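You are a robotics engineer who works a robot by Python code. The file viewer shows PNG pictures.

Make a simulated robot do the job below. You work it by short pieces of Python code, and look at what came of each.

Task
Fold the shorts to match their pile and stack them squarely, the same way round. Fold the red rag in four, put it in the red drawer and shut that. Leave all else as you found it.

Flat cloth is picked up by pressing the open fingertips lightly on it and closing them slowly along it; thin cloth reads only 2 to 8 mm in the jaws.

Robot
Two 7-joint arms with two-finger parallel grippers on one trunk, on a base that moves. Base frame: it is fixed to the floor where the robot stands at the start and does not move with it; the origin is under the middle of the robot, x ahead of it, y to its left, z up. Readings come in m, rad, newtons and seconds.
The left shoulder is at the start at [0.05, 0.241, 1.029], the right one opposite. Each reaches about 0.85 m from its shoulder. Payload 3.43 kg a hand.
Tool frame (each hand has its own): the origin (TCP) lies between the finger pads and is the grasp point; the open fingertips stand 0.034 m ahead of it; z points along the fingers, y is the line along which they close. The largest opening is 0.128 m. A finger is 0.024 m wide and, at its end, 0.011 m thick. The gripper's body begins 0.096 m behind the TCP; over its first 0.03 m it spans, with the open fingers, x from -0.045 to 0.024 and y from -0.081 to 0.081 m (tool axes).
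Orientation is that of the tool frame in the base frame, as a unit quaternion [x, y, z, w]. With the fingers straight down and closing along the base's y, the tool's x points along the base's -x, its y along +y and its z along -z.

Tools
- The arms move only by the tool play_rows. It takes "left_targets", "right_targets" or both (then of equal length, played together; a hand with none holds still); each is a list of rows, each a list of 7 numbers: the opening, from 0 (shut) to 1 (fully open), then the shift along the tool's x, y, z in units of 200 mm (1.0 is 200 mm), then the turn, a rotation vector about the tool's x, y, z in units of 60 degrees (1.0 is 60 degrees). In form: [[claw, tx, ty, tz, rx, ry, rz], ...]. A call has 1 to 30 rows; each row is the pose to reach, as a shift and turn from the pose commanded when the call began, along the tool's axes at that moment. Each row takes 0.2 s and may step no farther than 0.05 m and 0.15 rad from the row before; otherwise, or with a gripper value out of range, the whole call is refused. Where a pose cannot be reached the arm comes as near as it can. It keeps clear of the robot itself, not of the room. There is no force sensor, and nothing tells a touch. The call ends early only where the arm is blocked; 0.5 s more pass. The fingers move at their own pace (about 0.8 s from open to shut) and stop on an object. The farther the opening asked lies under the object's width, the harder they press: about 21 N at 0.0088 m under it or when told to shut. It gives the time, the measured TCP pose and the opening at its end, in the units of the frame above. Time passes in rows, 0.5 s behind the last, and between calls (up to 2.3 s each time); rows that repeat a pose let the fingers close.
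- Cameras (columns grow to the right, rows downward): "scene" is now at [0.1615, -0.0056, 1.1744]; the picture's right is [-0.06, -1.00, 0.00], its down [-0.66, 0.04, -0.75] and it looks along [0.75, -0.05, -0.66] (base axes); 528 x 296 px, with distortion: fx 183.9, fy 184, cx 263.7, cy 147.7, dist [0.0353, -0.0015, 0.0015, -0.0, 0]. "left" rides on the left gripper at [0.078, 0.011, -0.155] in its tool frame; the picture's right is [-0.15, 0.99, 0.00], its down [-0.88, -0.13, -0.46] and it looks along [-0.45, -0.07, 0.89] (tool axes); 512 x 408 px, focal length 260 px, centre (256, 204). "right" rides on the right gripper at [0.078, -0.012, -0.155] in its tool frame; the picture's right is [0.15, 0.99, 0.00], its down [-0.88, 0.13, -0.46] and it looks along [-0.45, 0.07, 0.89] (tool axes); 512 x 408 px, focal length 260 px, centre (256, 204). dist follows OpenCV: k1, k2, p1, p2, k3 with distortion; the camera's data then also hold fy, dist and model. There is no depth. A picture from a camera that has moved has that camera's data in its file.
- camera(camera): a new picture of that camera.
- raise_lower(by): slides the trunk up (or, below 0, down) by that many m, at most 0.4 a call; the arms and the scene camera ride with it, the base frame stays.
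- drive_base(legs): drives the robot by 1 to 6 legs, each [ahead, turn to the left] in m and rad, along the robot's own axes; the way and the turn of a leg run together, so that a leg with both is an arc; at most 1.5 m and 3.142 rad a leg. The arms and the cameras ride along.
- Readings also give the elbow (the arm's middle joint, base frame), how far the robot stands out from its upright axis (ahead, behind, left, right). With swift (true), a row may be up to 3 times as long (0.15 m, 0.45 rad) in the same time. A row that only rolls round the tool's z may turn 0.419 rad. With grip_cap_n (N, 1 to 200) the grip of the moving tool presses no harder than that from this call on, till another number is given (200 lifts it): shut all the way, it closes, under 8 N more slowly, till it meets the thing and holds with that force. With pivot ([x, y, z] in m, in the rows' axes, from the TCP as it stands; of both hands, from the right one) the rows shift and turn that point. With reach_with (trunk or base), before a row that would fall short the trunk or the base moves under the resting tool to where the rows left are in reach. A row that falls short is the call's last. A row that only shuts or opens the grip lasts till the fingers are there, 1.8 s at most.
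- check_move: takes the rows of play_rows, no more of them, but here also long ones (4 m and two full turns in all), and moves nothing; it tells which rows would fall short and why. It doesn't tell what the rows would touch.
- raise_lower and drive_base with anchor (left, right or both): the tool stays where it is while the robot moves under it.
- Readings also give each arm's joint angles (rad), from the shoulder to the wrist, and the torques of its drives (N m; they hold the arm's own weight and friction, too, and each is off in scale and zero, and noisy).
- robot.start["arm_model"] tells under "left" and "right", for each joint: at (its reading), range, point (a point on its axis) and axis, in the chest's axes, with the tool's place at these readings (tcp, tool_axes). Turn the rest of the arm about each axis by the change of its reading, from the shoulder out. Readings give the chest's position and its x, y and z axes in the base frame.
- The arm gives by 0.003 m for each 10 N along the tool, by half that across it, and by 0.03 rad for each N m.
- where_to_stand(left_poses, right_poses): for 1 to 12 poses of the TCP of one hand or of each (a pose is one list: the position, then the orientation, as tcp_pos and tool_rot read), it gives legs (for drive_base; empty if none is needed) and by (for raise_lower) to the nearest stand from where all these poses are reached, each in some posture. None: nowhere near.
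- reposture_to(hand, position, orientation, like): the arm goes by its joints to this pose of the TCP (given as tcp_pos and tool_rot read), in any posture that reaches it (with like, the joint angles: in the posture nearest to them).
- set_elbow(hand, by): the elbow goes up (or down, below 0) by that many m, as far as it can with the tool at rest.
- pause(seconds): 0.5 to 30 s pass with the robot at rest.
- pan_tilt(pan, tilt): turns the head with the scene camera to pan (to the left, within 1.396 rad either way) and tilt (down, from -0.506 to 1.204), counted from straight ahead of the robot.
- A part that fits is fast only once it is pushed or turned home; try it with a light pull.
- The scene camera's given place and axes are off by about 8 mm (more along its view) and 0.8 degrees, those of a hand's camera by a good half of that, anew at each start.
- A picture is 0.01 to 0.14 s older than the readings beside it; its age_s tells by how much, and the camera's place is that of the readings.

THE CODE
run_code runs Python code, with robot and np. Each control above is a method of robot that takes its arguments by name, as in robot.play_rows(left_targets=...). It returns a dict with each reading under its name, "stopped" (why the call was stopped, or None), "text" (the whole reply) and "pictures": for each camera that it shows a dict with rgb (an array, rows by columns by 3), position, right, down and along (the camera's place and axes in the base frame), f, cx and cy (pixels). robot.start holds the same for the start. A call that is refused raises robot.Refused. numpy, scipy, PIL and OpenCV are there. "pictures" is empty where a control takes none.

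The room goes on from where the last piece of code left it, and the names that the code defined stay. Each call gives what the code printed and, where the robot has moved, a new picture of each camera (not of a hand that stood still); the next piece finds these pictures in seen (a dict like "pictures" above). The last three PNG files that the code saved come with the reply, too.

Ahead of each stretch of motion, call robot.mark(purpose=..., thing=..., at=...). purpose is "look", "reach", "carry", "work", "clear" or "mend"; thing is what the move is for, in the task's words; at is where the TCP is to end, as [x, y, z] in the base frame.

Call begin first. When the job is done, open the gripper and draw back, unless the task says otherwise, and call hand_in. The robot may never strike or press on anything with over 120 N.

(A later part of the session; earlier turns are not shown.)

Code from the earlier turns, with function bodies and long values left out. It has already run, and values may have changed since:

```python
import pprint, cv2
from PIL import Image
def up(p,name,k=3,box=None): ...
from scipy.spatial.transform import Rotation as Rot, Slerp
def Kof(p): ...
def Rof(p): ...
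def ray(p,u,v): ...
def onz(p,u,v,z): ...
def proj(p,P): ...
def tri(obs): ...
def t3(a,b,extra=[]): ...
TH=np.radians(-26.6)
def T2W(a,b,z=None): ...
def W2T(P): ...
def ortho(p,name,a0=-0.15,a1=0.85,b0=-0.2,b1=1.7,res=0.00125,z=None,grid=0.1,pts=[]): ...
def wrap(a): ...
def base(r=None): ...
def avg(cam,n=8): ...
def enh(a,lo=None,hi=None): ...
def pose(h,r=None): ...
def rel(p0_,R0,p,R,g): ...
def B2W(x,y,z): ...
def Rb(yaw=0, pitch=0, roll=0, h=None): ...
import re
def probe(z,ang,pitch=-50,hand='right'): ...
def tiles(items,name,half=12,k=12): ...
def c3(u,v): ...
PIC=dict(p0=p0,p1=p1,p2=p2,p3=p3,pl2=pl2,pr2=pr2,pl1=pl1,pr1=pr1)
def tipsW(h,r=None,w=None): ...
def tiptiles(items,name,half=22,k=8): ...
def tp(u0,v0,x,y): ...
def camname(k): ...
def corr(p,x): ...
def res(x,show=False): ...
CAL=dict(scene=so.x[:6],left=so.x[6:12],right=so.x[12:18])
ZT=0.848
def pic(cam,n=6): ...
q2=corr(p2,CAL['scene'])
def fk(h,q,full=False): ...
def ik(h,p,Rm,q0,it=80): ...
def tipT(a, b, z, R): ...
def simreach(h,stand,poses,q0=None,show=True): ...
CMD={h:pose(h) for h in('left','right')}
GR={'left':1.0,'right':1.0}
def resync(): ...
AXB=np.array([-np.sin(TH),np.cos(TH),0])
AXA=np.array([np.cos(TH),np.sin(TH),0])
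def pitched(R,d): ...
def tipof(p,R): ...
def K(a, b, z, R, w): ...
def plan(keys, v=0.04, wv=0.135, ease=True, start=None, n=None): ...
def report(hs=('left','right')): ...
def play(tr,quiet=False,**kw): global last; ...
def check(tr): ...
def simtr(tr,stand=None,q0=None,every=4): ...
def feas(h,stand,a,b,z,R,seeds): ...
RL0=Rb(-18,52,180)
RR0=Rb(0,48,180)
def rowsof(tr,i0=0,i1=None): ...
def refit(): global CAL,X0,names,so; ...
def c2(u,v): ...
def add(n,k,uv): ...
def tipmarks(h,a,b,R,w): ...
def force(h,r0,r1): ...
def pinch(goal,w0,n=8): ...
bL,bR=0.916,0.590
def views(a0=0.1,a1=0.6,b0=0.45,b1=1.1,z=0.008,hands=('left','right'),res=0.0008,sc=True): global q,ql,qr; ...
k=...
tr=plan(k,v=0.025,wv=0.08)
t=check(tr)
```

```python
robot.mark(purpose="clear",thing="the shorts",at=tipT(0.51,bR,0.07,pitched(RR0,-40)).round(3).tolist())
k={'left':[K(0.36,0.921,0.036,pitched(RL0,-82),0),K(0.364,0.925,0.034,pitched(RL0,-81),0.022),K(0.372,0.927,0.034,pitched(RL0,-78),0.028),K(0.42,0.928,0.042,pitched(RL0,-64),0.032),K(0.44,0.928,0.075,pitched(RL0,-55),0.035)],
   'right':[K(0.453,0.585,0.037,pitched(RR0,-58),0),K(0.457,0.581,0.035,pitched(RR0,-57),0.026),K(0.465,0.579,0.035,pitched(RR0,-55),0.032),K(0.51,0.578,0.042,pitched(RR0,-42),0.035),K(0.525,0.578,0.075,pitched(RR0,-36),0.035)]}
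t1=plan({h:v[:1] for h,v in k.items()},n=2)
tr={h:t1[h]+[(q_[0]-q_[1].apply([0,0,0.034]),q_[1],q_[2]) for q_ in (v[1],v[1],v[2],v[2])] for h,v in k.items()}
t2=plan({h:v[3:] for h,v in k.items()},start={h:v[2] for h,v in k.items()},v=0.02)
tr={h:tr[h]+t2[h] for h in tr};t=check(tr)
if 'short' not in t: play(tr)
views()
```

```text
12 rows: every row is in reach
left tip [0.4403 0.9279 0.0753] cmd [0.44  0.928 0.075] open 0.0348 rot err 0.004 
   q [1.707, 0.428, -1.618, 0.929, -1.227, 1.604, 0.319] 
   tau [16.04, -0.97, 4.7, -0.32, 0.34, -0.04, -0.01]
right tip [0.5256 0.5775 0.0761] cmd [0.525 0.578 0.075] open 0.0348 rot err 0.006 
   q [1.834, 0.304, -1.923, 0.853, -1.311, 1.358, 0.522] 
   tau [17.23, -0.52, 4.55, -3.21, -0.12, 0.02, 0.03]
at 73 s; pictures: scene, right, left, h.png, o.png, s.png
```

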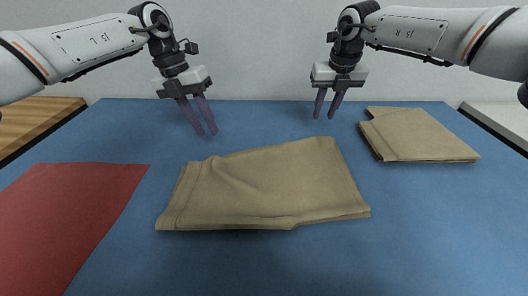

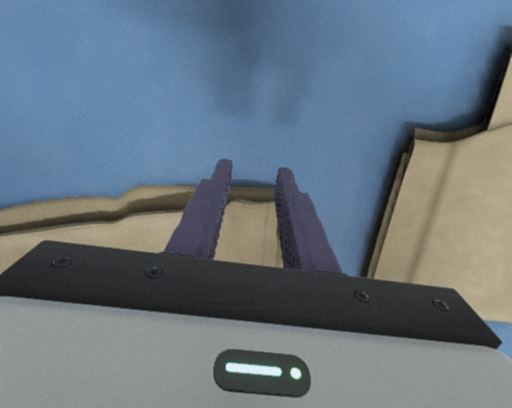

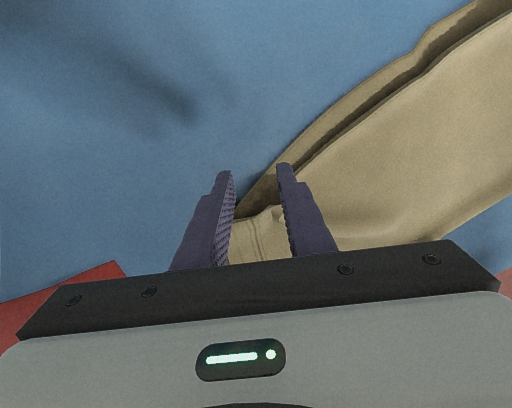

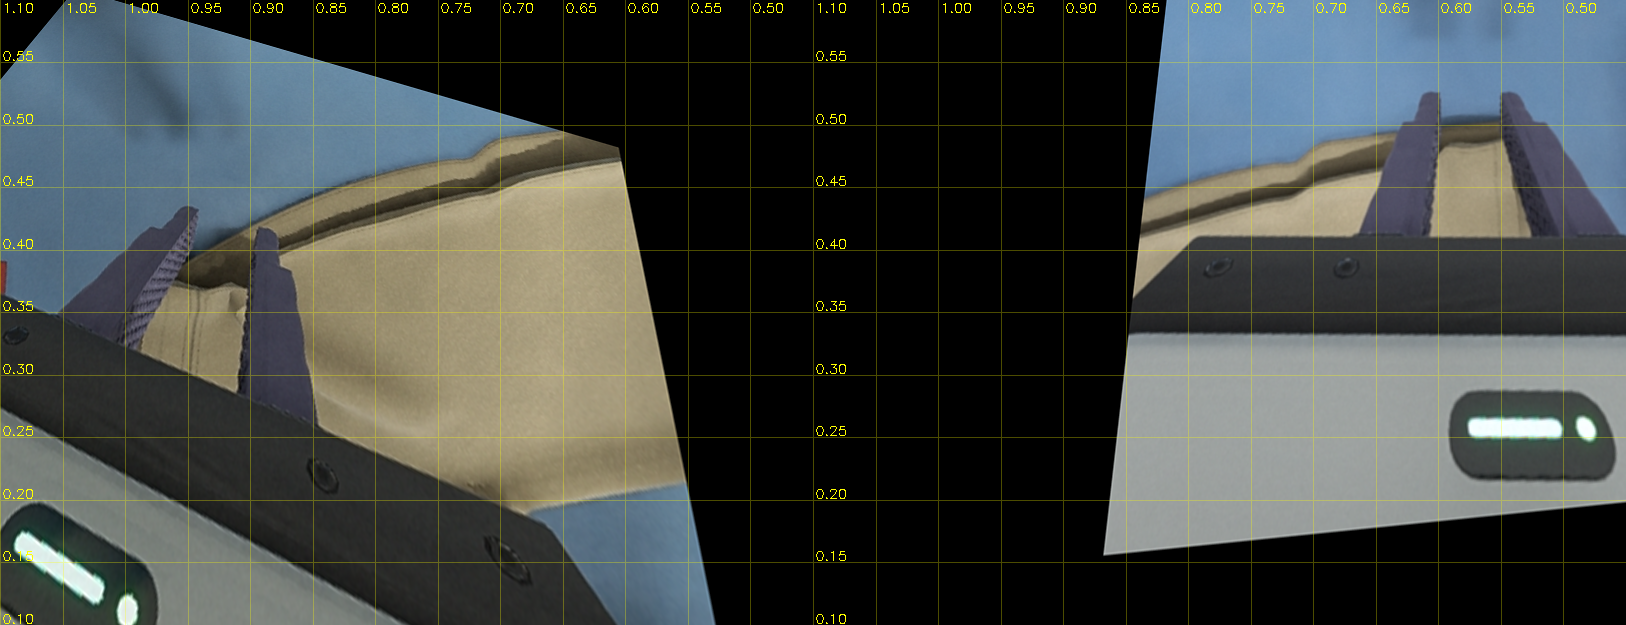

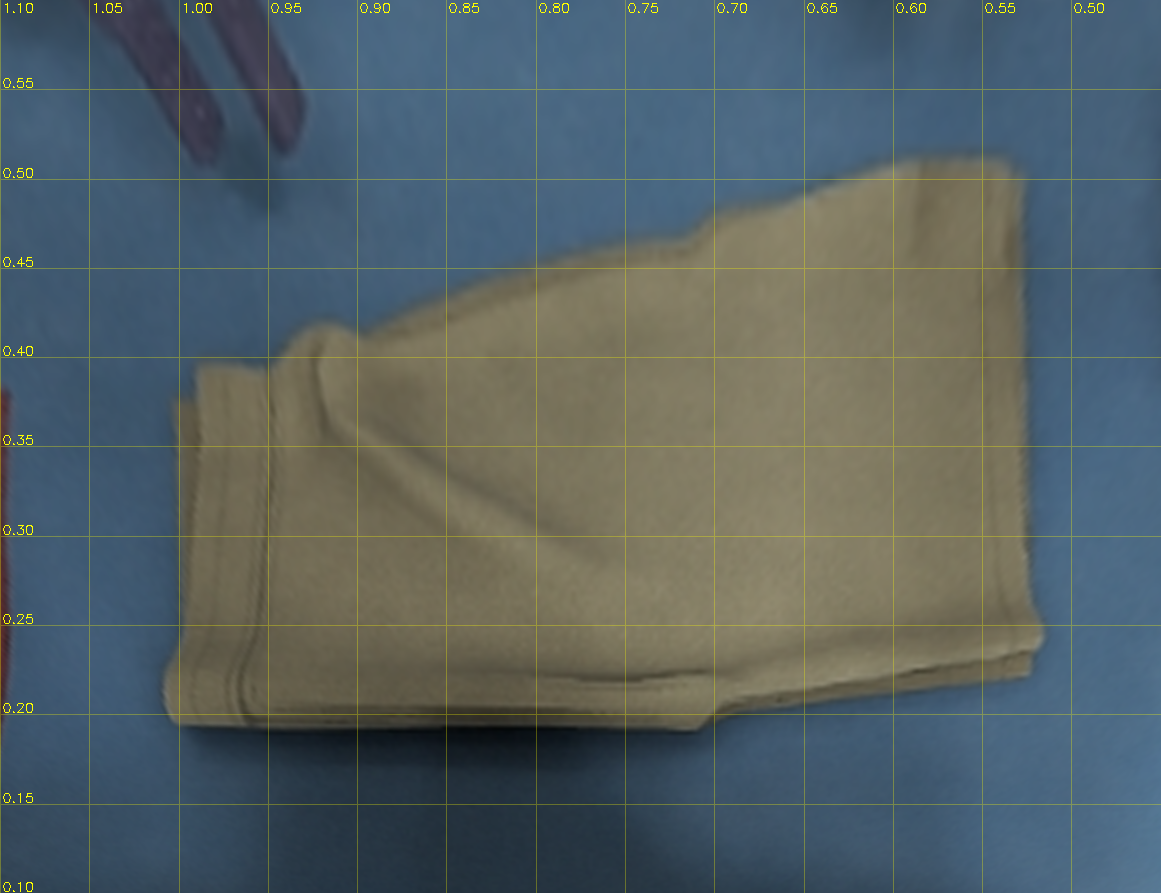

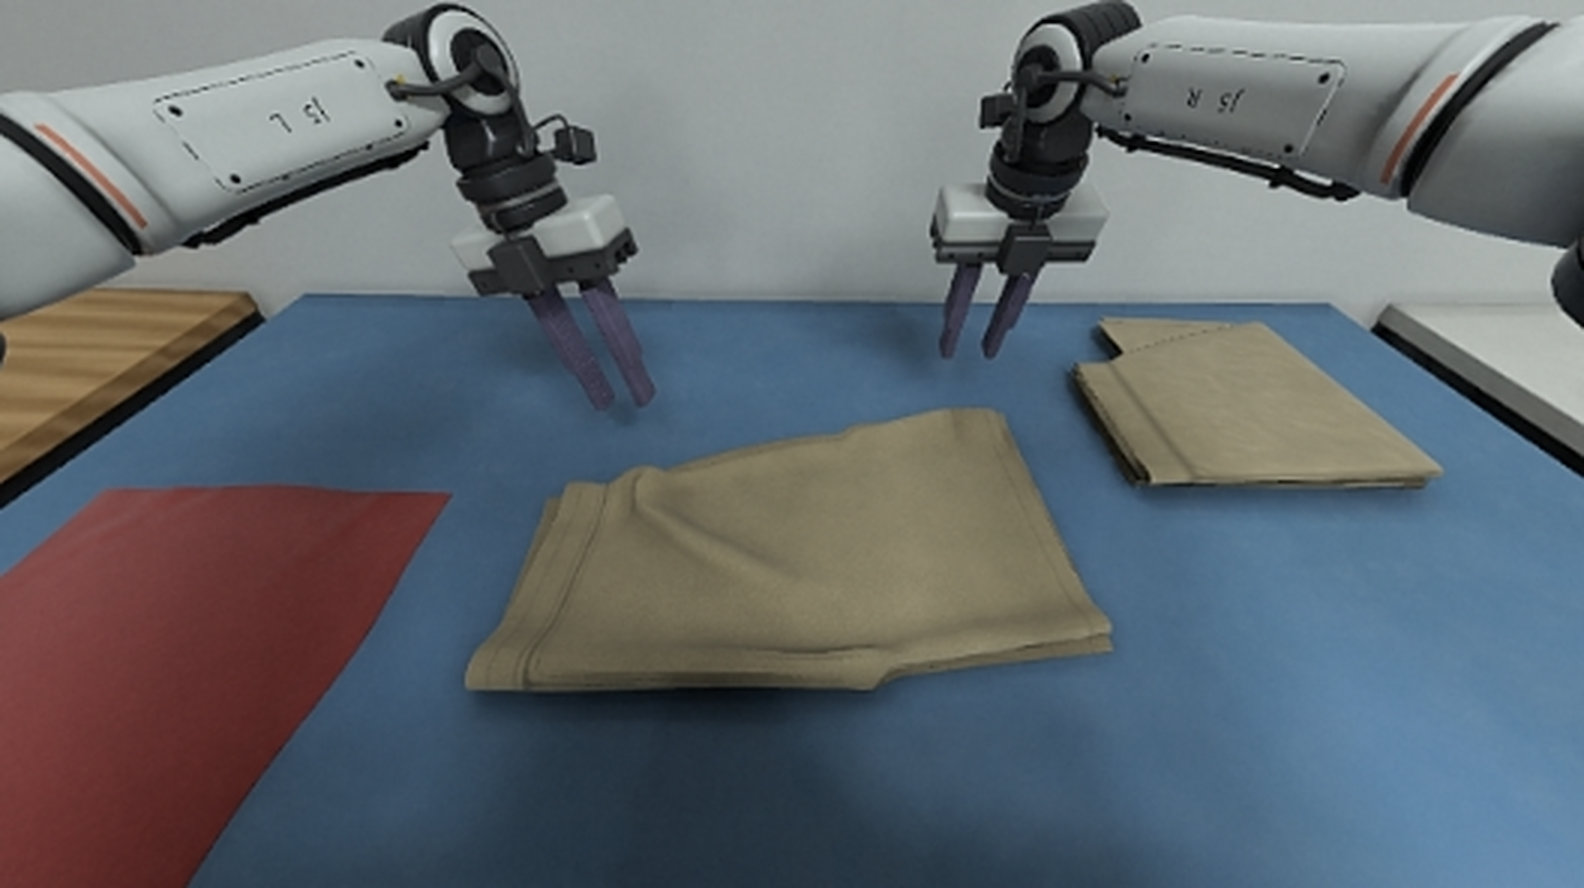

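```python
q6=pic('scene',12);qr6=pic('right',6)
up(q6,'s.png',10,(345,95,495,175));up(qr6,'r.png',5,(340,10,512,330))
ims=[]
for x in(q6,qr6,q2):
    ortho(x,'t.png',a0=0.33,a1=0.75,b0=0.1,b1=0.5,res=0.0008,z=ZT+0.024,grid=0.05);ims.append(np.array(Image.open('t.png')))
Image.fromarray(np.hstack(ims)).save('t.png')
```

```text
at 73 s; pictures: s.png, r.png, t.png
```

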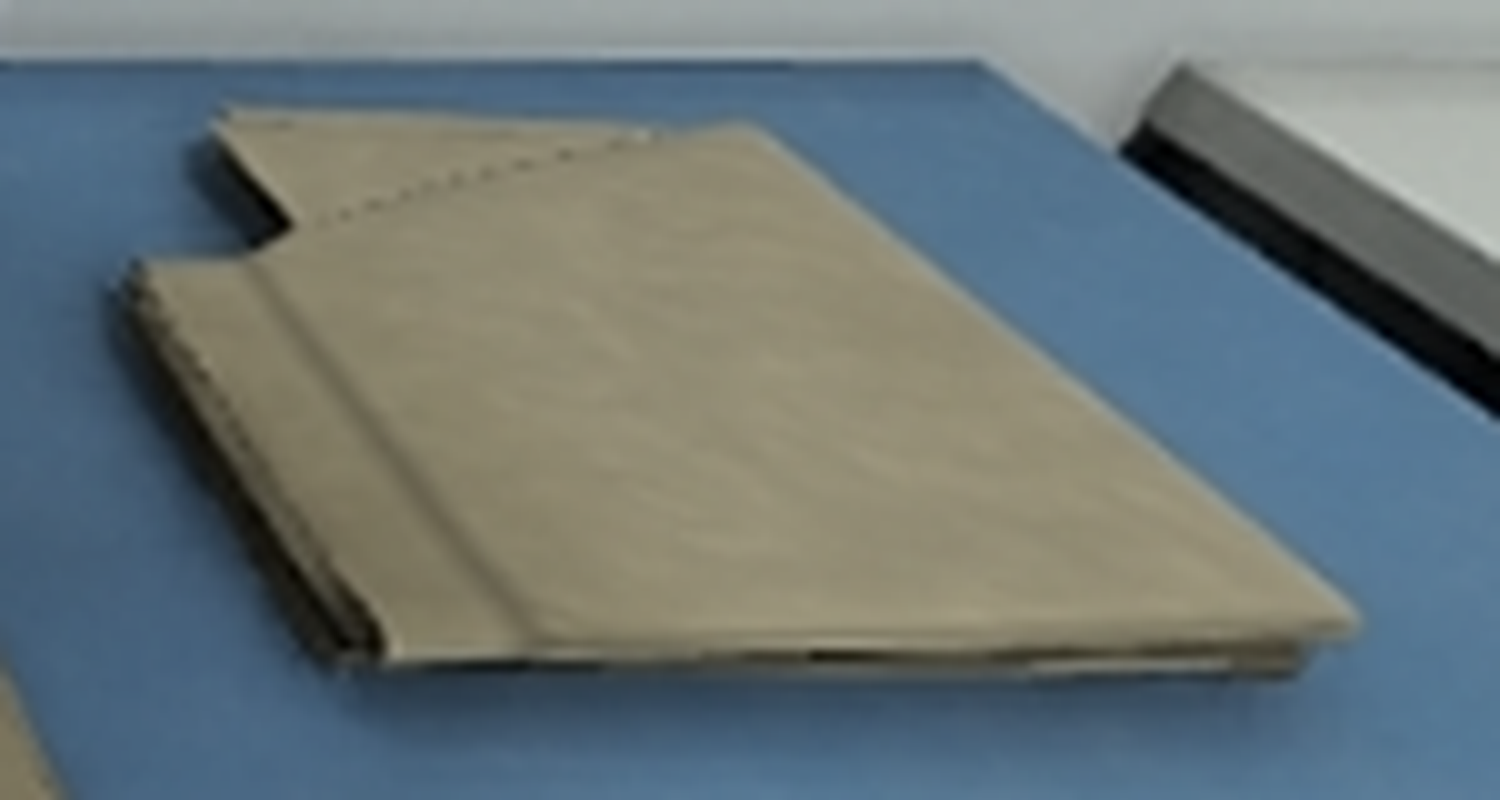

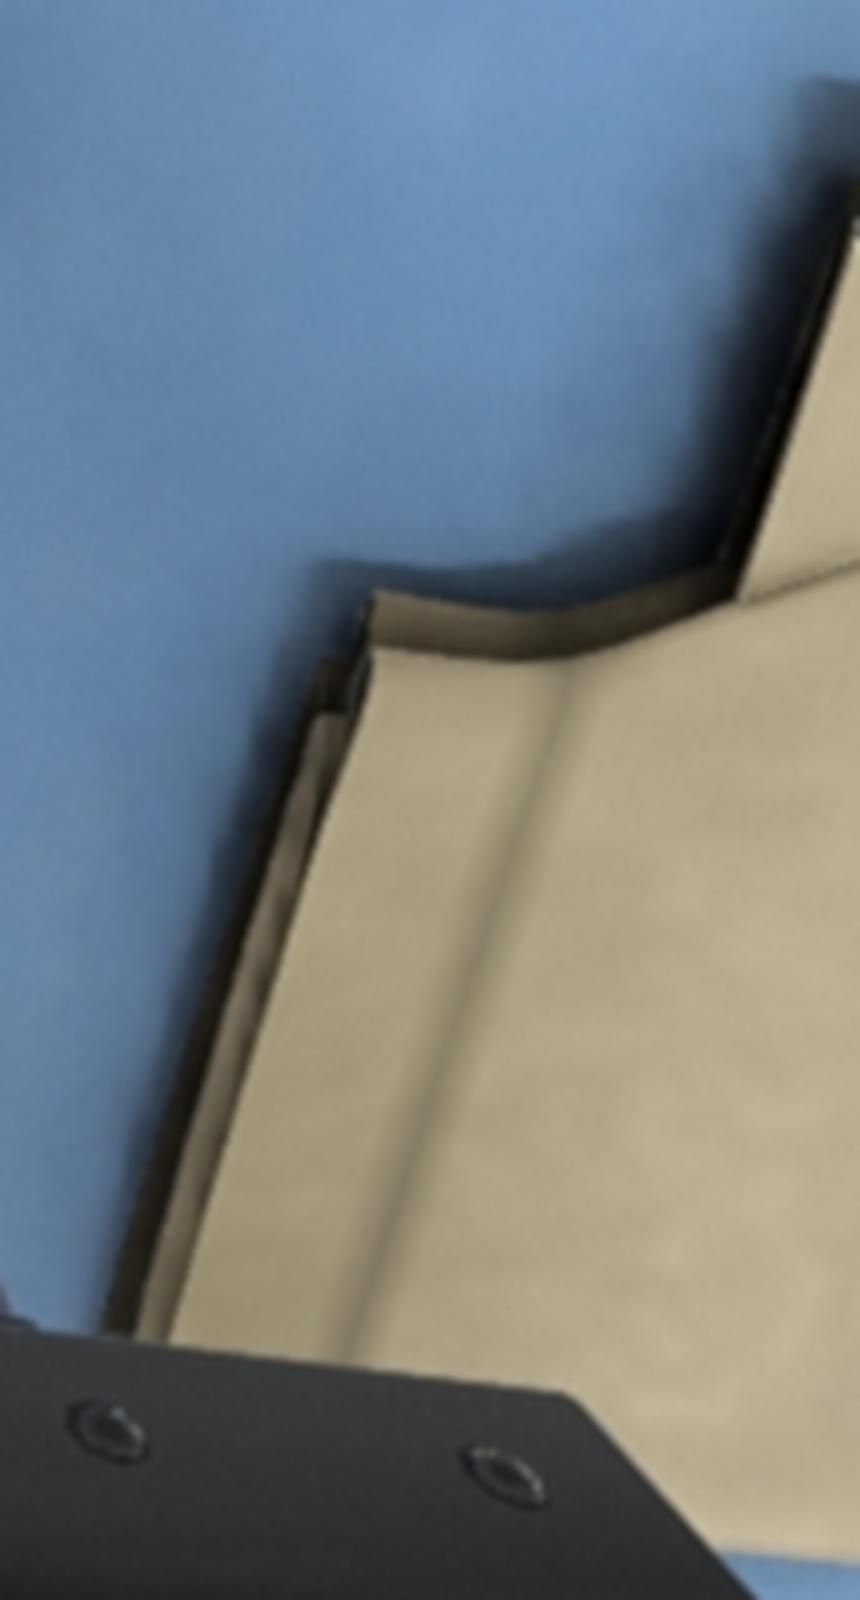

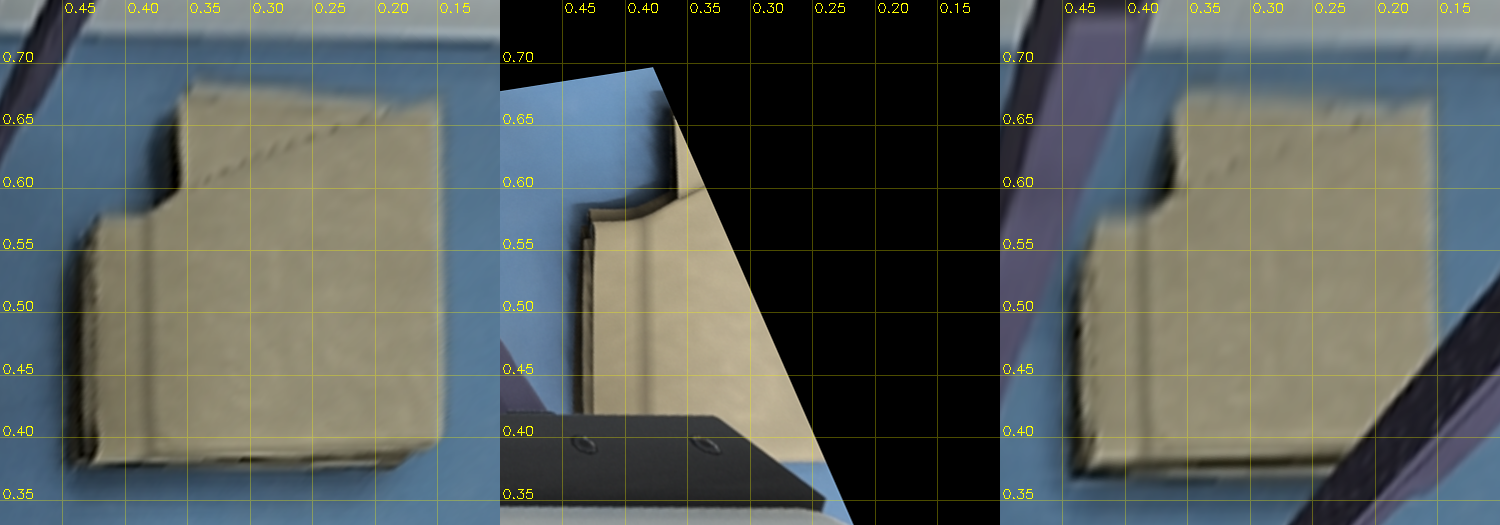

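```python
def probe2(z,ang,pitch=-55,hand='right'):
    p,R=CMD[hand];h=base()[2]
    c,s_=np.cos(np.radians(ang)),np.sin(np.radians(ang))
    ds=np.arange(0.29,0.05,-0.01)
    Rr=Rb(ang,pitch,180,h)
    tr={hand:[(B2W(0.42,-0.2,z+0.1),Rb(0,0,180,h),0),(B2W(0.36*c,0.36*s_,z+0.05),Rb(ang/2,pitch/2,180,h),0)]+[(B2W(d*c,d*s_,z),Rr,0) for d in ds]}
    t=robot.check_move(**rowsof(tr))['text']
    m=re.search(r'\(row (\d+): ([^;]*); short by ([\d.]+) m',t)
    if m:
        i=int(m.group(1));d=ds[max(i-3,0)]+float(m.group(3))-0.034*np.sin(np.radians(-pitch))-0.007
        print(z,ang,'tip r=%.3f x=%.3f y=%.3f'%(d,d*c,d*s_),m.group(2),i)
    else: print(z,ang,t)
for ang in (0,-15,-30,-40,-50,-60,-75):
    probe2(0.80,ang,-50)
```

```text
0.8 0 tip r=0.106 x=0.106 y=0.000 the arm would meet the robot's body 19
0.8 -15 tip r=0.117 x=0.113 y=-0.030 the arm would meet the robot's body 18
0.8 -30 tip r=0.138 x=0.119 y=-0.069 the arm would meet the robot's body 16
0.8 -40 tip r=0.161 x=0.123 y=-0.103 the arm would meet the robot's body 13
0.8 -50 tip r=0.198 x=0.127 y=-0.152 the arm would meet the robot's body 10
0.8 -60 tip r=0.196 x=0.098 y=-0.170 the arm would meet the robot's body 10
0.8 -75 tip r=0.360 x=0.093 y=-0.348 joint 4 at its end (1 is at the shoulder) 2
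at 73 s; pictures: scene
```

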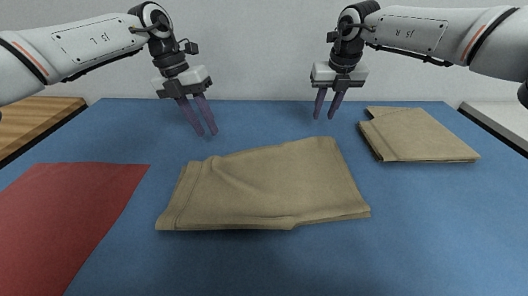

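```python
# drawer handle from the early pictures
def T3(obs): 
    X,e=tri([(corr(PIC[k],CAL[camname(k)]),u,v) for k,(u,v) in obs.items()]);t=W2T(X);return t.round(4),[x.tolist() for x in e]
print('handle L',T3(dict(p2=c3(1249,736),p3=c3(1209,419),pr2=(104,73),pr4=(77,73),p0=c3(677,417),p1=c3(812,560))))
print('handle R',T3(dict(p2=c3(1388,742),p3=c3(1329,422),pr2=(35,62),p0=c3(773,444),p1=c3(888,604))))
def mintilt(S,tip):
    d=tip-S;u=d[:2]/np.linalg.norm(d[:2])
    for t in range(0,90,2):
        w=tip-0.27*np.r_[u*np.sin(np.radians(t)),-np.cos(np.radians(t))]
        if np.linalg.norm(w-S)<0.59:return t,round(np.degrees(np.arctan2(u[1],u[0])))
    return 99,0
def acfor(bc,ps):
    c,s_=np.cos(np.radians(ps)),np.sin(np.radians(ps));ys=np.linspace(-.15,.15,31)
    pts=[(0.10,y) for y in ys]+[(x,y) for x in np.linspace(-.1,.1,21) for y in(-.15,.15)]
    lim=[]
    for x,y in pts:
        da,db=x*c-y*s_,x*s_+y*c;b=bc+db
        lim.append((-0.045 if 0.12<b<0.33 else 0.003)-0.03-da)
    return min(lim)
rs=[]
for F in('right','left'):
  for bc in np.arange(0.0,0.66,0.05):
    for ps in range(-50,51,10):
        ac=acfor(bc,ps);c,s_=np.cos(np.radians(ps)),np.sin(np.radians(ps));zc=1.17-ZT
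        S={h:np.array([ac+0.05*c-y*s_,bc+0.05*s_+y*c,zc]) for h,y in(('left',.241),('right',-.241))}
        N='left' if F=='right' else 'right'
        t=[mintilt(S[F],np.array(x)) for x in((0.635,0.43,0.29),(0.635,0.17,0.04))]+[mintilt(S[N],np.array(x)) for x in((0.43,0.43,0.29),(0.43,0.17,0.04))]
        rs.append((max(t[0][0]-8,t[1][0],t[2][0]-8,t[3][0]),F,round(bc,2),ps,round(ac,3),t))
rs.sort(key=lambda x:x[0])
for F in('right','left'):
    for x in [x for x in rs if x[1]==F][:9]:print(x)
```

```text
handle L (array([-0.0297,  0.3115,  0.7542]), [[-0.4, -1.1], [-1.6, -0.4], [-0.9, -1.4], [-2.7, -0.8], [0.0, 0.7], [-0.4, -0.2]])
handle R (array([-0.0302,  0.1847,  0.756 ]), [[-1.3, -1.2], [-0.8, -0.9], [-2.1, -3.7], [-0.1, 0.3], [0.2, 0.1]])
(42, 'right', np.float64(0.5), 0, np.float64(-0.127), [(40, 14), (30, -7), (12, -32), (42, -48)])
(46, 'right', np.float64(0.45), 0, np.float64(-0.175), [(54, 16), (42, -3), (16, -25), (42, -43)])
(48, 'right', np.float64(0.3), 20, np.float64(-0.22), [(56, 25), (32, 6), (32, -9), (48, -29)])
(50, 'right', np.float64(0.1), 40, np.float64(-0.2), [(58, 37), (20, 19), (46, 9), (42, -11)])
(50, 'right', np.float64(0.35), 10, np.float64(-0.2), [(58, 23), (36, 4), (22, -15), (40, -34)])
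(50, 'right', np.float64(0.4), 0, np.float64(-0.175), [(58, 20), (42, 1), (12, -21), (32, -40)])
(50, 'right', np.float64(0.4), 10, np.float64(-0.2), [(52, 19), (36, 0), (24, -19), (50, -37)])
(50, 'right', np.float64(0.5), -10, np.float64(-0.152), [(56, 13), (50, -6), (8, -31), (36, -49)])
(52, 'right', np.float64(0.45), -10, np.float64(-0.154), [(60, 16), (50, -2), (4, -27), (28, -46)])
(40, 'left', np.float64(0.35), -30, np.float64(-0.189), [(26, -9), (40, -29), (46, 24), (24, 4)])
(44, 'left', np.float64(0.4), -40, np.float64(-0.2), [(24, -11), (38, -31), (52, 18), (38, -1)])
(46, 'left', np.float64(0.3), -20, np.float64(-0.189), [(34, -7), (46, -26), (44, 30), (18, 10)])
(46, 'left', np.float64(0.45), -40, np.float64(-0.2), [(26, -15), (46, -34), (50, 15), (38, -5)])
(48, 'left', np.float64(0.1), 0, np.float64(-0.175), [(48, 7), (48, -13), (56, 46), (10, 29)])
(48, 'left', np.float64(0.25), -20, np.float64(-0.21), [(36, -2), (46, -22), (56, 32), (24, 14)])
(48, 'left', np.float64(0.3), -30, np.float64(-0.207), [(30, -5), (38, -25), (56, 27), (30, 8)])
(48, 'left', np.float64(0.35), -20, np.float64(-0.172), [(32, -11), (48, -30), (36, 27), (12, 6)])
(48, 'left', np.float64(0.4), -30, np.float64(-0.189), [(28, -13), (48, -32), (42, 21), (24, 0)])
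at 73 s; pictures: none, as the robot has not moved
```

```python
def minpitch(S,tip,lean):
    for t in range(0,90,2):
        d=Rot.from_euler('x',lean,degrees=True).apply([np.sin(np.radians(t)),0,-np.cos(np.radians(t))])
        if np.linalg.norm(tip-0.27*d-S)<0.592:return t
    return 99
def acfor(bc,ps):
    c,s_=np.cos(np.radians(ps)),np.sin(np.radians(ps));ys=np.linspace(-.15,.15,31)
    pts=[(0.10,y) for y in ys]+[(x,y) for x in np.linspace(-.1,.1,21) for y in(-.15,.15)]
    return min((-0.037 if 0.15<bc+x*s_+y*c<0.345 else 0.003)-0.03-(x*c-y*s_) for x,y in pts)
rs=[]
for F in('right','left'):
  for bc in np.arange(-0.05,0.6,0.025):
    for ps in range(-45,46,5):
        ac=acfor(bc,ps);c,s_=np.cos(np.radians(ps)),np.sin(np.radians(ps));zc=1.15-ZT
        S={h:np.array([ac+0.05*c-y*s_,bc+0.05*s_+y*c,zc]) for h,y in(('left',.241),('right',-.241))}
        N='left' if F=='right' else 'right'
        t=[min((minpitch(S[F],np.array((0.63,0.42,0.29)),l),l) for l in(-10,0,15,25)),min((minpitch(S[F],np.array((0.63,0.18,0.05)),l),l) for l in(-10,0,15)),
           min((minpitch(S[N],np.array((0.43,0.42,0.29)),l),l) for l in(-10,0,15,25)),min((minpitch(S[N],np.array((0.43,0.18,0.05)),l),l) for l in(-10,0,15))]
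        rs.append((max(t[0][0]-8,t[1][0],t[2][0]-8,t[3][0]),F,float(round(bc,3)),ps,float(round(ac,3)),t))
rs.sort(key=lambda x:x[0])
for F in('right','left'):
    for x in [x for x in rs if x[1]==F][:10]:print(x)
```

```text
(40, 'right', 0.175, 35, -0.206, [(48, 25), (18, 15), (40, 15), (40, -10)])
(40, 'right', 0.425, 0, -0.167, [(48, 25), (36, -10), (12, -10), (38, -10)])
(42, 'right', 0.125, 40, -0.2, [(50, 25), (14, 15), (42, 25), (40, -10)])
(42, 'right', 0.15, 35, -0.195, [(50, 25), (16, 15), (38, 15), (36, -10)])
(42, 'right', 0.15, 40, -0.2, [(44, 25), (12, 15), (42, 25), (42, -10)])
(42, 'right', 0.2, 30, -0.209, [(50, 25), (20, 15), (38, -10), (40, -10)])
(42, 'right', 0.325, 15, -0.202, [(50, 25), (30, 0), (26, -10), (42, -10)])
(42, 'right', 0.35, 10, -0.192, [(50, 25), (32, 0), (20, -10), (38, -10)])
(42, 'right', 0.375, 5, -0.18, [(50, 25), (34, 0), (14, -10), (34, -10)])
(42, 'right', 0.4, 0, -0.167, [(50, 25), (36, 0), (10, -10), (30, -10)])
(36, 'left', 0.3, -25, -0.196, [(30, -10), (36, -10), (44, 25), (22, 15)])
(36, 'left', 0.35, -30, -0.189, [(26, -10), (36, -10), (40, 25), (24, 0)])
(36, 'left', 0.375, -35, -0.195, [(24, -10), (36, -10), (44, 25), (30, -10)])
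(38, 'left', 0.325, -30, -0.194, [(26, -10), (34, -10), (46, 25), (24, 15)])
(38, 'left', 0.325, -25, -0.183, [(28, -10), (38, -10), (38, 25), (18, 15)])
(40, 'left', 0.35, -35, -0.195, [(24, -10), (30, -10), (48, 25), (30, 0)])
(40, 'left', 0.4, -40, -0.2, [(22, -10), (34, -10), (48, 25), (36, -10)])
(40, 'left', 0.4, -35, -0.195, [(26, -10), (40, -10), (42, 25), (30, -10)])
(40, 'left', 0.425, -40, -0.2, [(24, -10), (40, -10), (46, 25), (36, -10)])
(42, 'left', 0.225, -15, -0.202, [(38, -10), (42, -10), (50, 25), (16, 15)])
at 73 s; pictures: none, as the robot has not moved
```

```python
def Rl(pitch,lean=0,yaw=0,roll=180): return Rot.from_rotvec(AXA*np.radians(lean))*Rb(yaw,pitch,roll)
print('lean + points fingers to', (Rl(0,20).apply([0,0,1])@AXB).round(2))
W2=0.09;aN,aF,bC=0.235,0.427,0.727
RN0,RF0=Rl(48),Rl(33)
st={h:(CMD[h][0]+CMD[h][1].apply([0,0,0.034])-0.14*AXA,CMD[h][1],GR[h]) for h in CMD}
k={'left':[K(0.25,0.82,0.085,Rl(25,0,-8),0.07),K(aN,bC,0.05,RN0,W2),K(aN,bC,0.016,RN0,W2),K(aN,bC,0.31,Rl(55),0)],
   'right':[K(0.41,0.66,0.085,Rl(22),0.07),K(aF,bC,0.05,RF0,W2),K(aF,bC,0.016,RF0,W2),K(aF,bC,0.31,Rl(45),0)]}
tr=plan(k,start=st);qs=simtr(tr,stand=(-0.29,0.757,0.5,1.12),every=5)
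print()
dA=0.203
k={'left':[K(aN+dA,0.46,0.27,Rl(55,20),0),K(aN+dA,0.36,0.175,Rl(55,22),0),K(aN+dA,0.27,0.10,Rl(52,8),0),K(aN+dA,0.205,0.05,Rl(50,-3),0),K(aN+dA,0.15,0.07,Rl(50,-15),0)],
   'right':[K(aF+dA,0.46,0.27,Rl(55,28),0),K(aF+dA,0.36,0.175,Rl(48,25),0),K(aF+dA,0.27,0.10,Rl(42,12),0),K(aF+dA,0.205,0.05,Rl(38,5),0),K(aF+dA,0.15,0.07,Rl(38,0),0)]}
for zc in(1.12,1.2):
    st={'left':K(aN+0.125,0.39,0.31,Rl(55),0),'right':K(aF+0.125,0.39,0.31,Rl(45),0)}
    tr=plan(k,start=st);simtr(tr,stand=(-0.165,0.42,0,zc),q0=qs,every=3);print()
```

```text
lean + points fingers to 0.34
l 0 [0.3  0.92 0.08] err 0.000 [ 1.71  0.45 -1.62  0.98 -1.24  1.58  0.35] elb [0.04 1.12 1.16]
l 5 [0.26 0.85 0.08] err 0.000 [ 1.83  0.53 -1.7   1.62 -1.54  1.32  0.94] elb [0.03 1.14 1.19]
l 10 [0.24 0.77 0.08] err 0.000 [ 1.87  0.28 -1.81  1.87 -1.98  1.32  1.6 ] elb [0.05 1.07 1.21]
l 15 [0.24 0.73 0.02] err 0.000 [ 1.75  0.05 -1.98  1.87 -2.34  1.42  2.01] elb [0.06 1.   1.17]
l 20 [0.24 0.73 0.04] err 0.000 [ 1.79  0.06 -1.96  1.9  -2.34  1.46  2.02] elb [0.06 1.   1.18]
l 25 [0.24 0.73 0.16] err 0.000 [ 1.99  0.12 -1.77  1.93 -2.14  1.53  1.88] elb [0.04 1.02 1.24]
l 29 [0.24 0.73 0.31] err 0.000 [ 2.2   0.15 -1.55  1.76 -1.9   1.59  1.6 ] elb [0.01 1.03 1.3 ]
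r 0 [0.39 0.58 0.08] err 0.000 [ 1.83  0.28 -1.92  0.84 -1.31  1.35  0.53] elb [0.06 0.45 1.19]
r 5 [0.4  0.63 0.08] err 0.000 [ 1.84  0.2  -1.93  0.87 -1.37  1.25  0.66] elb [0.06 0.48 1.2 ]
r 10 [0.42 0.7  0.08] err 0.000 [ 1.83  0.08 -1.97  0.9  -1.48  1.11  0.84] elb [0.06 0.51 1.19]
r 15 [0.43 0.73 0.02] err 0.000 [ 1.75  0.03 -2.08  0.96 -1.65  0.93  1.07] elb [0.07 0.53 1.17]
r 20 [0.43 0.73 0.04] err 0.000 [ 1.82  0.07 -2.11  1.09 -1.73  0.91  1.2 ] elb [0.07 0.52 1.19]
r 25 [0.43 0.73 0.16] err 0.000 [ 2.01  0.1  -2.03  1.15 -1.67  1.01  1.15] elb [0.05 0.5  1.24]
r 29 [0.43 0.73 0.31] err 0.000 [ 2.17  0.04 -1.9   0.9  -1.51  1.19  0.88] elb [0.02 0.52 1.29]

l 0 [0.37 0.4  0.31] err 0.000 [ 2.2   0.19 -1.57  1.76 -1.9   1.59  1.55] elb [0.13 0.7  1.3 ]
l 3 [0.43 0.46 0.28] err 0.000 [ 2.16  0.22 -1.72  1.67 -1.99  1.54  1.3 ] elb [0.14 0.71 1.29]
l 6 [0.44 0.41 0.22] err 0.000 [ 2.06  0.02 -1.81  1.57 -2.06  1.56  1.36] elb [0.16 0.65 1.26]
l 9 [0.44 0.31 0.14] err 0.000 [ 1.88 -0.26 -1.85  1.28 -2.13  1.48  1.49] elb [0.17 0.56 1.21]
l 12 [0.44 0.22 0.05] err 0.009 [ 1.44 -0.37 -1.57  1.05 -2.58  1.4   1.5 ] elb [0.16 0.53 1.08]
l 13 [0.44 0.19 0.05] err 0.019 [ 1.43 -0.37 -1.57  1.05 -2.58  1.29  1.58] elb [0.16 0.53 1.08]
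l 14 [0.44 0.16 0.06] err 0.025 [ 1.44 -0.37 -1.57  1.05 -2.57  1.21  1.66] elb [0.16 0.53 1.08]
l 15 [0.44 0.15 0.07] err 0.028 [ 1.46 -0.37 -1.57  1.05 -2.56  1.18  1.69] elb [0.16 0.53 1.09]
r 0 [0.56 0.4  0.31] err 0.000 [ 2.14 -0.01 -1.89  0.82 -1.51  1.16  0.88] elb [0.15 0.2  1.28]
r 3 [0.62 0.46 0.28] err 0.000 [ 1.97 -0.08 -1.87  0.64 -1.55  0.84  1.05] elb [0.17 0.22 1.23]
r 6 [0.63 0.41 0.22] err 0.000 [ 1.91  0.13 -1.92  0.89 -1.61  0.68  1.16] elb [0.18 0.16 1.22]
r 9 [0.63 0.31 0.14] err 0.000 [ 1.82  0.3  -1.94  0.95 -1.54  0.69  0.89] elb [0.18 0.11 1.19]
r 12 [0.63 0.22 0.05] err 0.000 [ 1.71  0.34 -1.97  0.82 -1.5   0.76  0.59] elb [0.18 0.09 1.15]
r 15 [0.63 0.15 0.07] err 0.000 [ 1.74  0.4  -1.98  0.78 -1.49  0.83  0.44] elb [0.17 0.07 1.16]

l 0 [0.37 0.4  0.31] err 0.000 [ 2.1   0.18 -1.69  1.89 -2.03  1.55  1.72] elb [0.15 0.7  1.35]
l 3 [0.43 0.46 0.28] err 0.000 [ 2.06  0.21 -1.84  1.78 -2.1   1.49  1.48] elb [0.16 0.71 1.34]
l 6 [0.44 0.41 0.22] err 0.000 [ 1.95 -0.01 -1.93  1.62 -2.17  1.52  1.52] elb [0.18 0.64 1.31]
l 9 [0.44 0.31 0.14] err 0.000 [ 1.74 -0.3  -1.97  1.26 -2.23  1.43  1.6 ] elb [0.17 0.55 1.24]
l 12 [0.44 0.22 0.05] err 0.013 [ 1.22 -0.37 -1.57  0.99 -2.8   1.32  1.5 ] elb [0.15 0.53 1.1 ]
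l 13 [0.44 0.19 0.05] err 0.022 [ 1.21 -0.37 -1.57  0.98 -2.8   1.21  1.59] elb [0.15 0.53 1.1 ]
l 14 [0.44 0.16 0.06] err 0.028 [ 1.22 -0.37 -1.57  0.99 -2.79  1.13  1.66] elb [0.15 0.53 1.1 ]
l 15 [0.44 0.15 0.07] err 0.031 [ 1.24 -0.37 -1.57  0.99 -2.77  1.1   1.7 ] elb [0.15 0.53 1.11]
r 0 [0.56 0.4  0.31] err 0.000 [ 2.07  0.06 -1.98  1.04 -1.61  1.04  1.08] elb [0.16 0.18 1.34]
r 3 [0.62 0.46 0.28] err 0.000 [ 1.89 -0.02 -1.96  0.82 -1.71  0.71  1.28] elb [0.18 0.2  1.29]
r 6 [0.63 0.41 0.22] err 0.000 [ 1.81  0.14 -2.02  0.97 -1.78  0.55  1.36] elb [0.19 0.15 1.27]
r 9 [0.63 0.31 0.14] err 0.000 [ 1.71  0.29 -2.03  0.95 -1.63  0.55  1.  ] elb [0.19 0.11 1.23]
r 12 [0.63 0.22 0.05] err 0.000 [ 1.57  0.3  -2.02  0.75 -1.51  0.62  0.61] elb [0.19 0.1  1.19]
r 15 [0.63 0.15 0.07] err 0.000 [ 1.61  0.38 -2.03  0.74 -1.5   0.69  0.47] elb [0.18 0.08 1.2 ]
at 73 s; pictures: none, as the robot has not moved
```

```python
robot.mark(purpose="reach",thing="the shorts, at the line of the cross fold",at=tipT(aF,bC,0.05,RF0).round(3).tolist())
last=robot.drive_base(legs=[[-0.14,0]]);resync();print(W2T(base()[:2]),np.degrees(base()[2]-TH))
k={'left':[K(0.25,0.82,0.085,Rl(25,0,-8),0.07),K(aN,bC,0.055,RN0,W2)],
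   'right':[K(0.41,0.66,0.085,Rl(22),0.07),K(aF,bC,0.05,RF0,W2)]}
tr=plan(k);t=check(tr)
if 'short' not in t: play(tr)
views(a0=0.12,a1=0.55,b0=0.48,b1=1.05,z=0.012,res=0.0007)
```

```text
[-0.28560713  0.76017848] 0.3585329830082976
10 rows: every row is in reach
left tip [0.235  0.7273 0.0545] cmd [0.235 0.727 0.055] open 0.0899 rot err 0.007 
   q [1.803, 0.059, -1.892, 1.885, -2.262, 1.466, 1.957] 
   tau [11.77, 0.62, 5.15, -0.59, -0.54, 0.38, 0.04]
right tip [0.4269 0.7274 0.0497] cmd [0.427 0.727 0.05 ] open 0.0925 rot err 0.001 
   q [1.806, 0.073, -2.026, 1.011, -1.634, 0.997, 1.042] 
   tau [17.72, 1.25, 4.92, -3.48, -0.48, -0.09, 0.06]
at 78 s; pictures: scene, right, left, h.png, o.png, s.png
```

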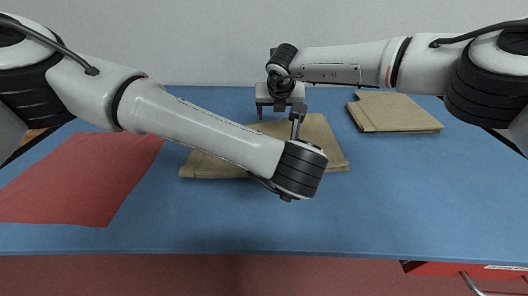

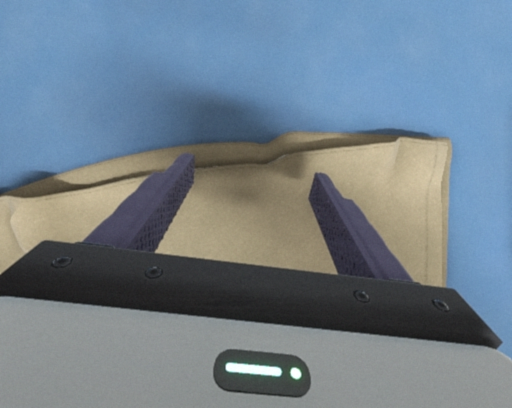

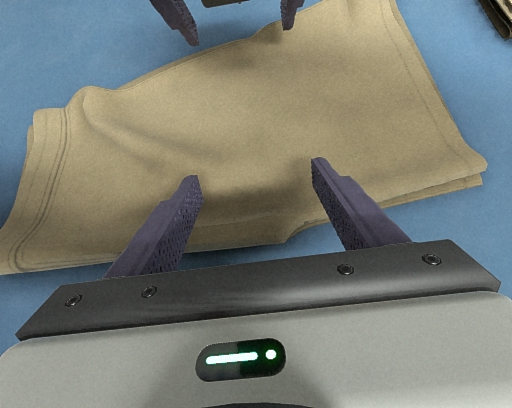

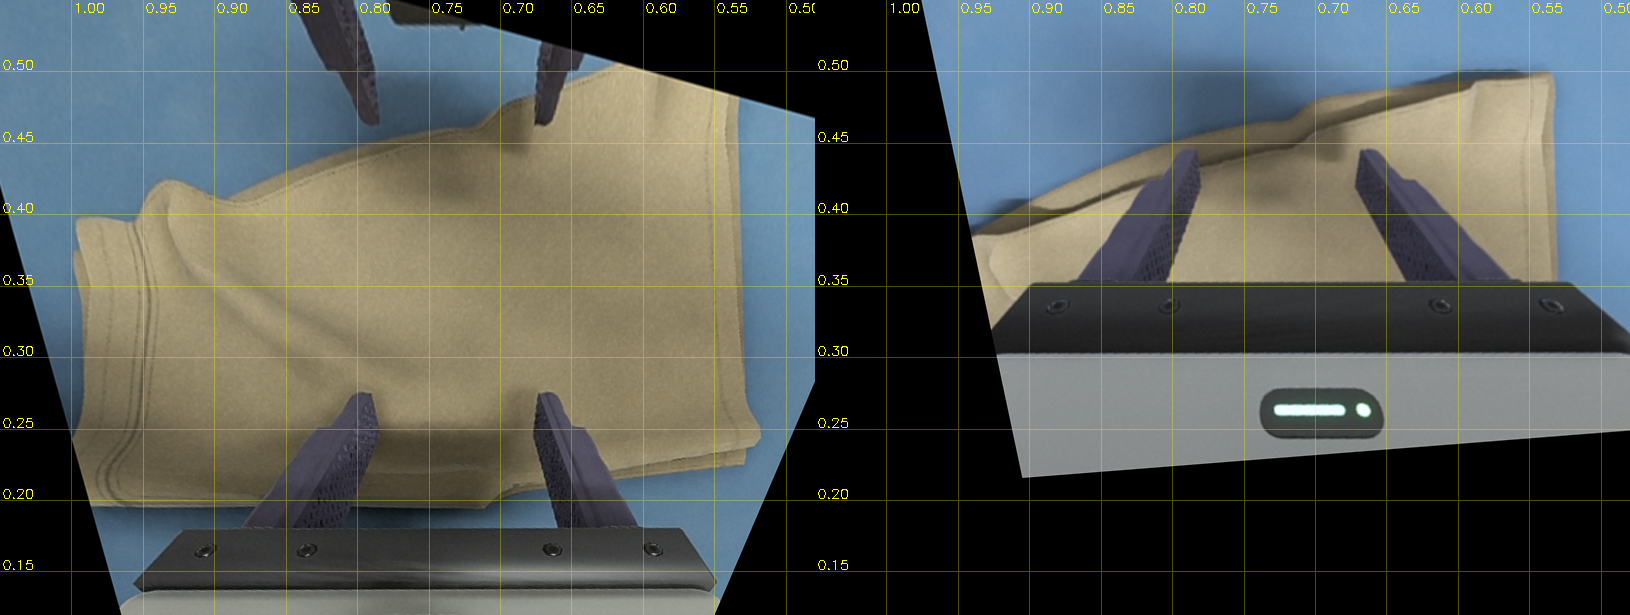

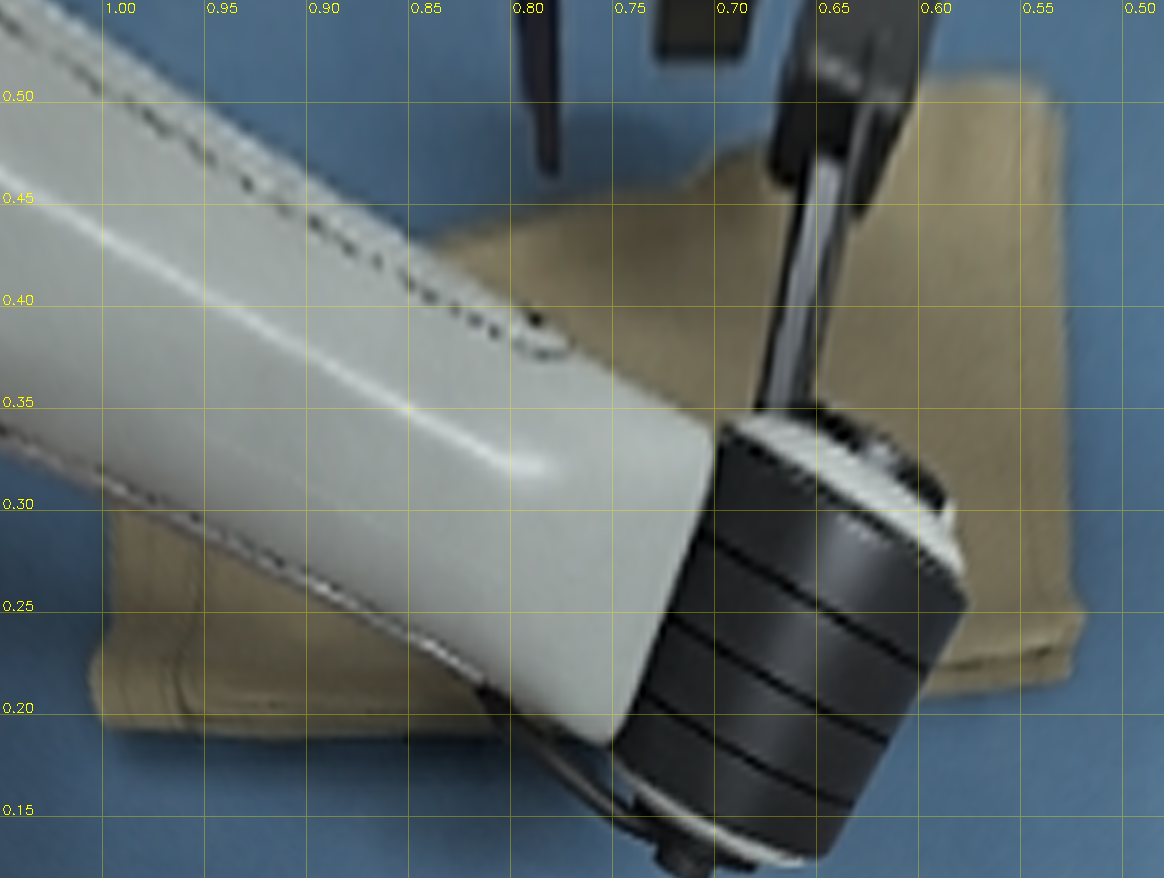

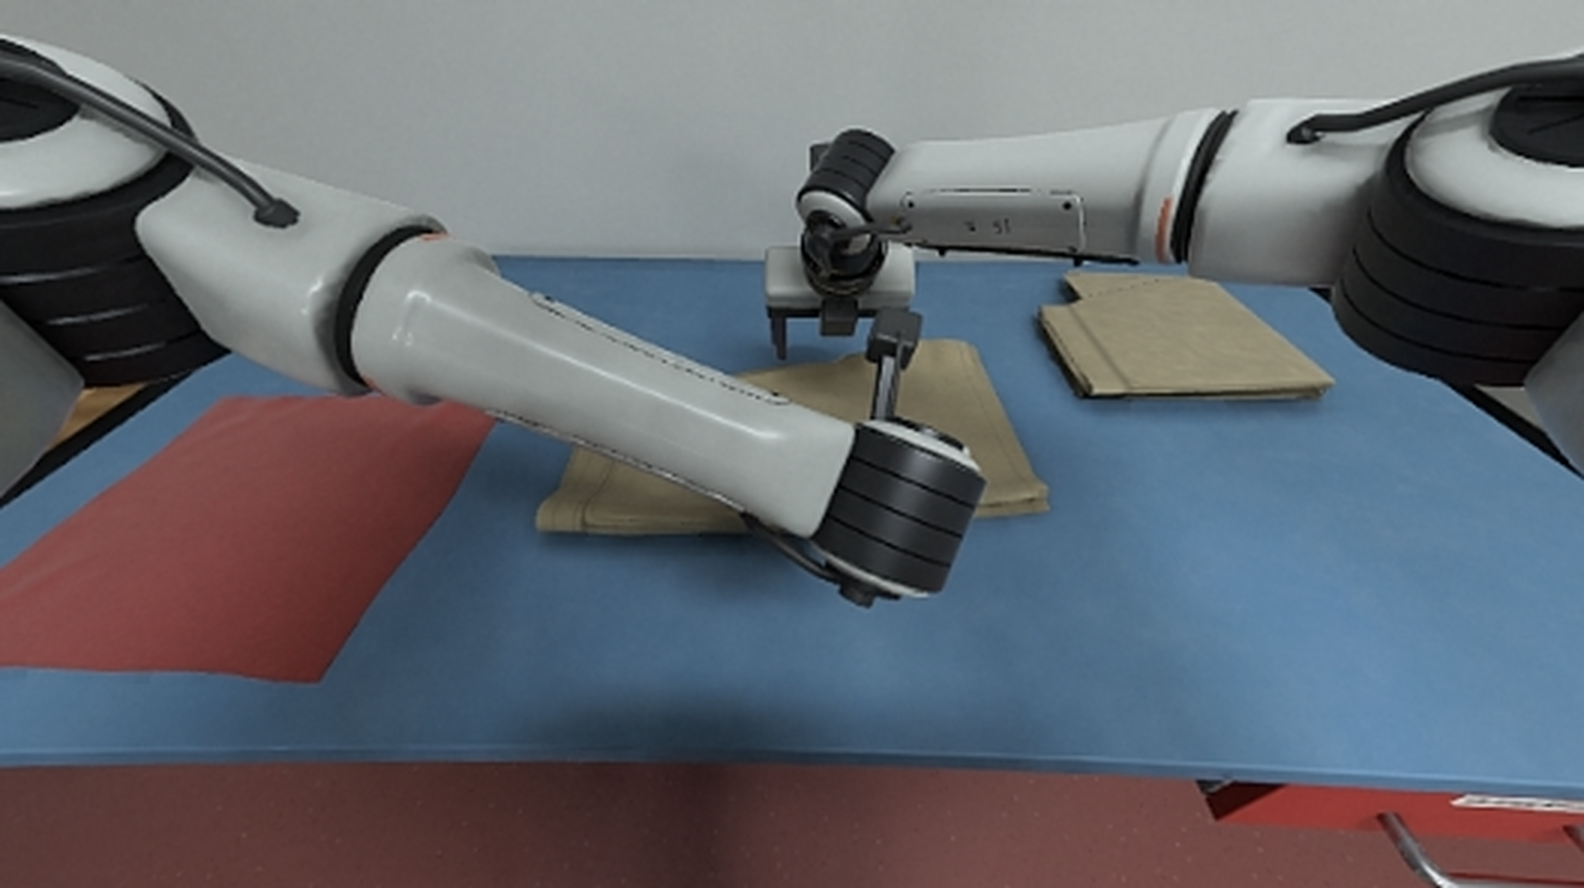

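```python
bC=0.723;aF=0.424;aN=0.236
robot.mark(purpose="reach",thing="the shorts, at the line of the cross fold",at=tipT(aF,bC,0.012,RF0).round(3).tolist())
ra=last
play(plan({'left':[K(aN,bC,0.032,RN0,W2),K(aN,bC,0.0145,RN0,W2)],'right':[K(aF,bC,0.03,RF0,W2),K(aF,bC,0.012,RF0,W2)]},n=6))
for h in CMD:print(force(h,ra,last))
def close_up(name='a.png'):
    a_=pic('left',3);b_=pic('right',3)
    Image.fromarray(np.hstack([cv2.resize(x['rgb'][40:290,120:400],None,fx=2.8,fy=2.8,interpolation=cv2.INTER_CUBIC) for x in(a_,b_)])).save(name)
close_up()
```

```text
left tip [0.2353 0.7229 0.016 ] cmd [0.236  0.723  0.0145] open 0.0899 rot err 0.009 
   q [1.738, 0.019, -1.963, 1.847, -2.335, 1.44, 2.012] 
   tau [10.21, 0.23, 4.24, -0.27, -0.32, -0.02, 0.06]
right tip [0.4234 0.7232 0.0132] cmd [0.424 0.723 0.012] open 0.0895 rot err 0.002 
   q [1.756, 0.084, -2.059, 1.038, -1.689, 0.942, 1.101] 
   tau [16.01, 0.73, 4.21, -2.57, -0.37, -0.09, 0.05]
(array([-0.6,  0.9,  3.6]), np.float64(3.1))
(array([ 0.2, -0.5,  2.7]), np.float64(2.7))
at 79 s; pictures: scene, right, left, a.png
```

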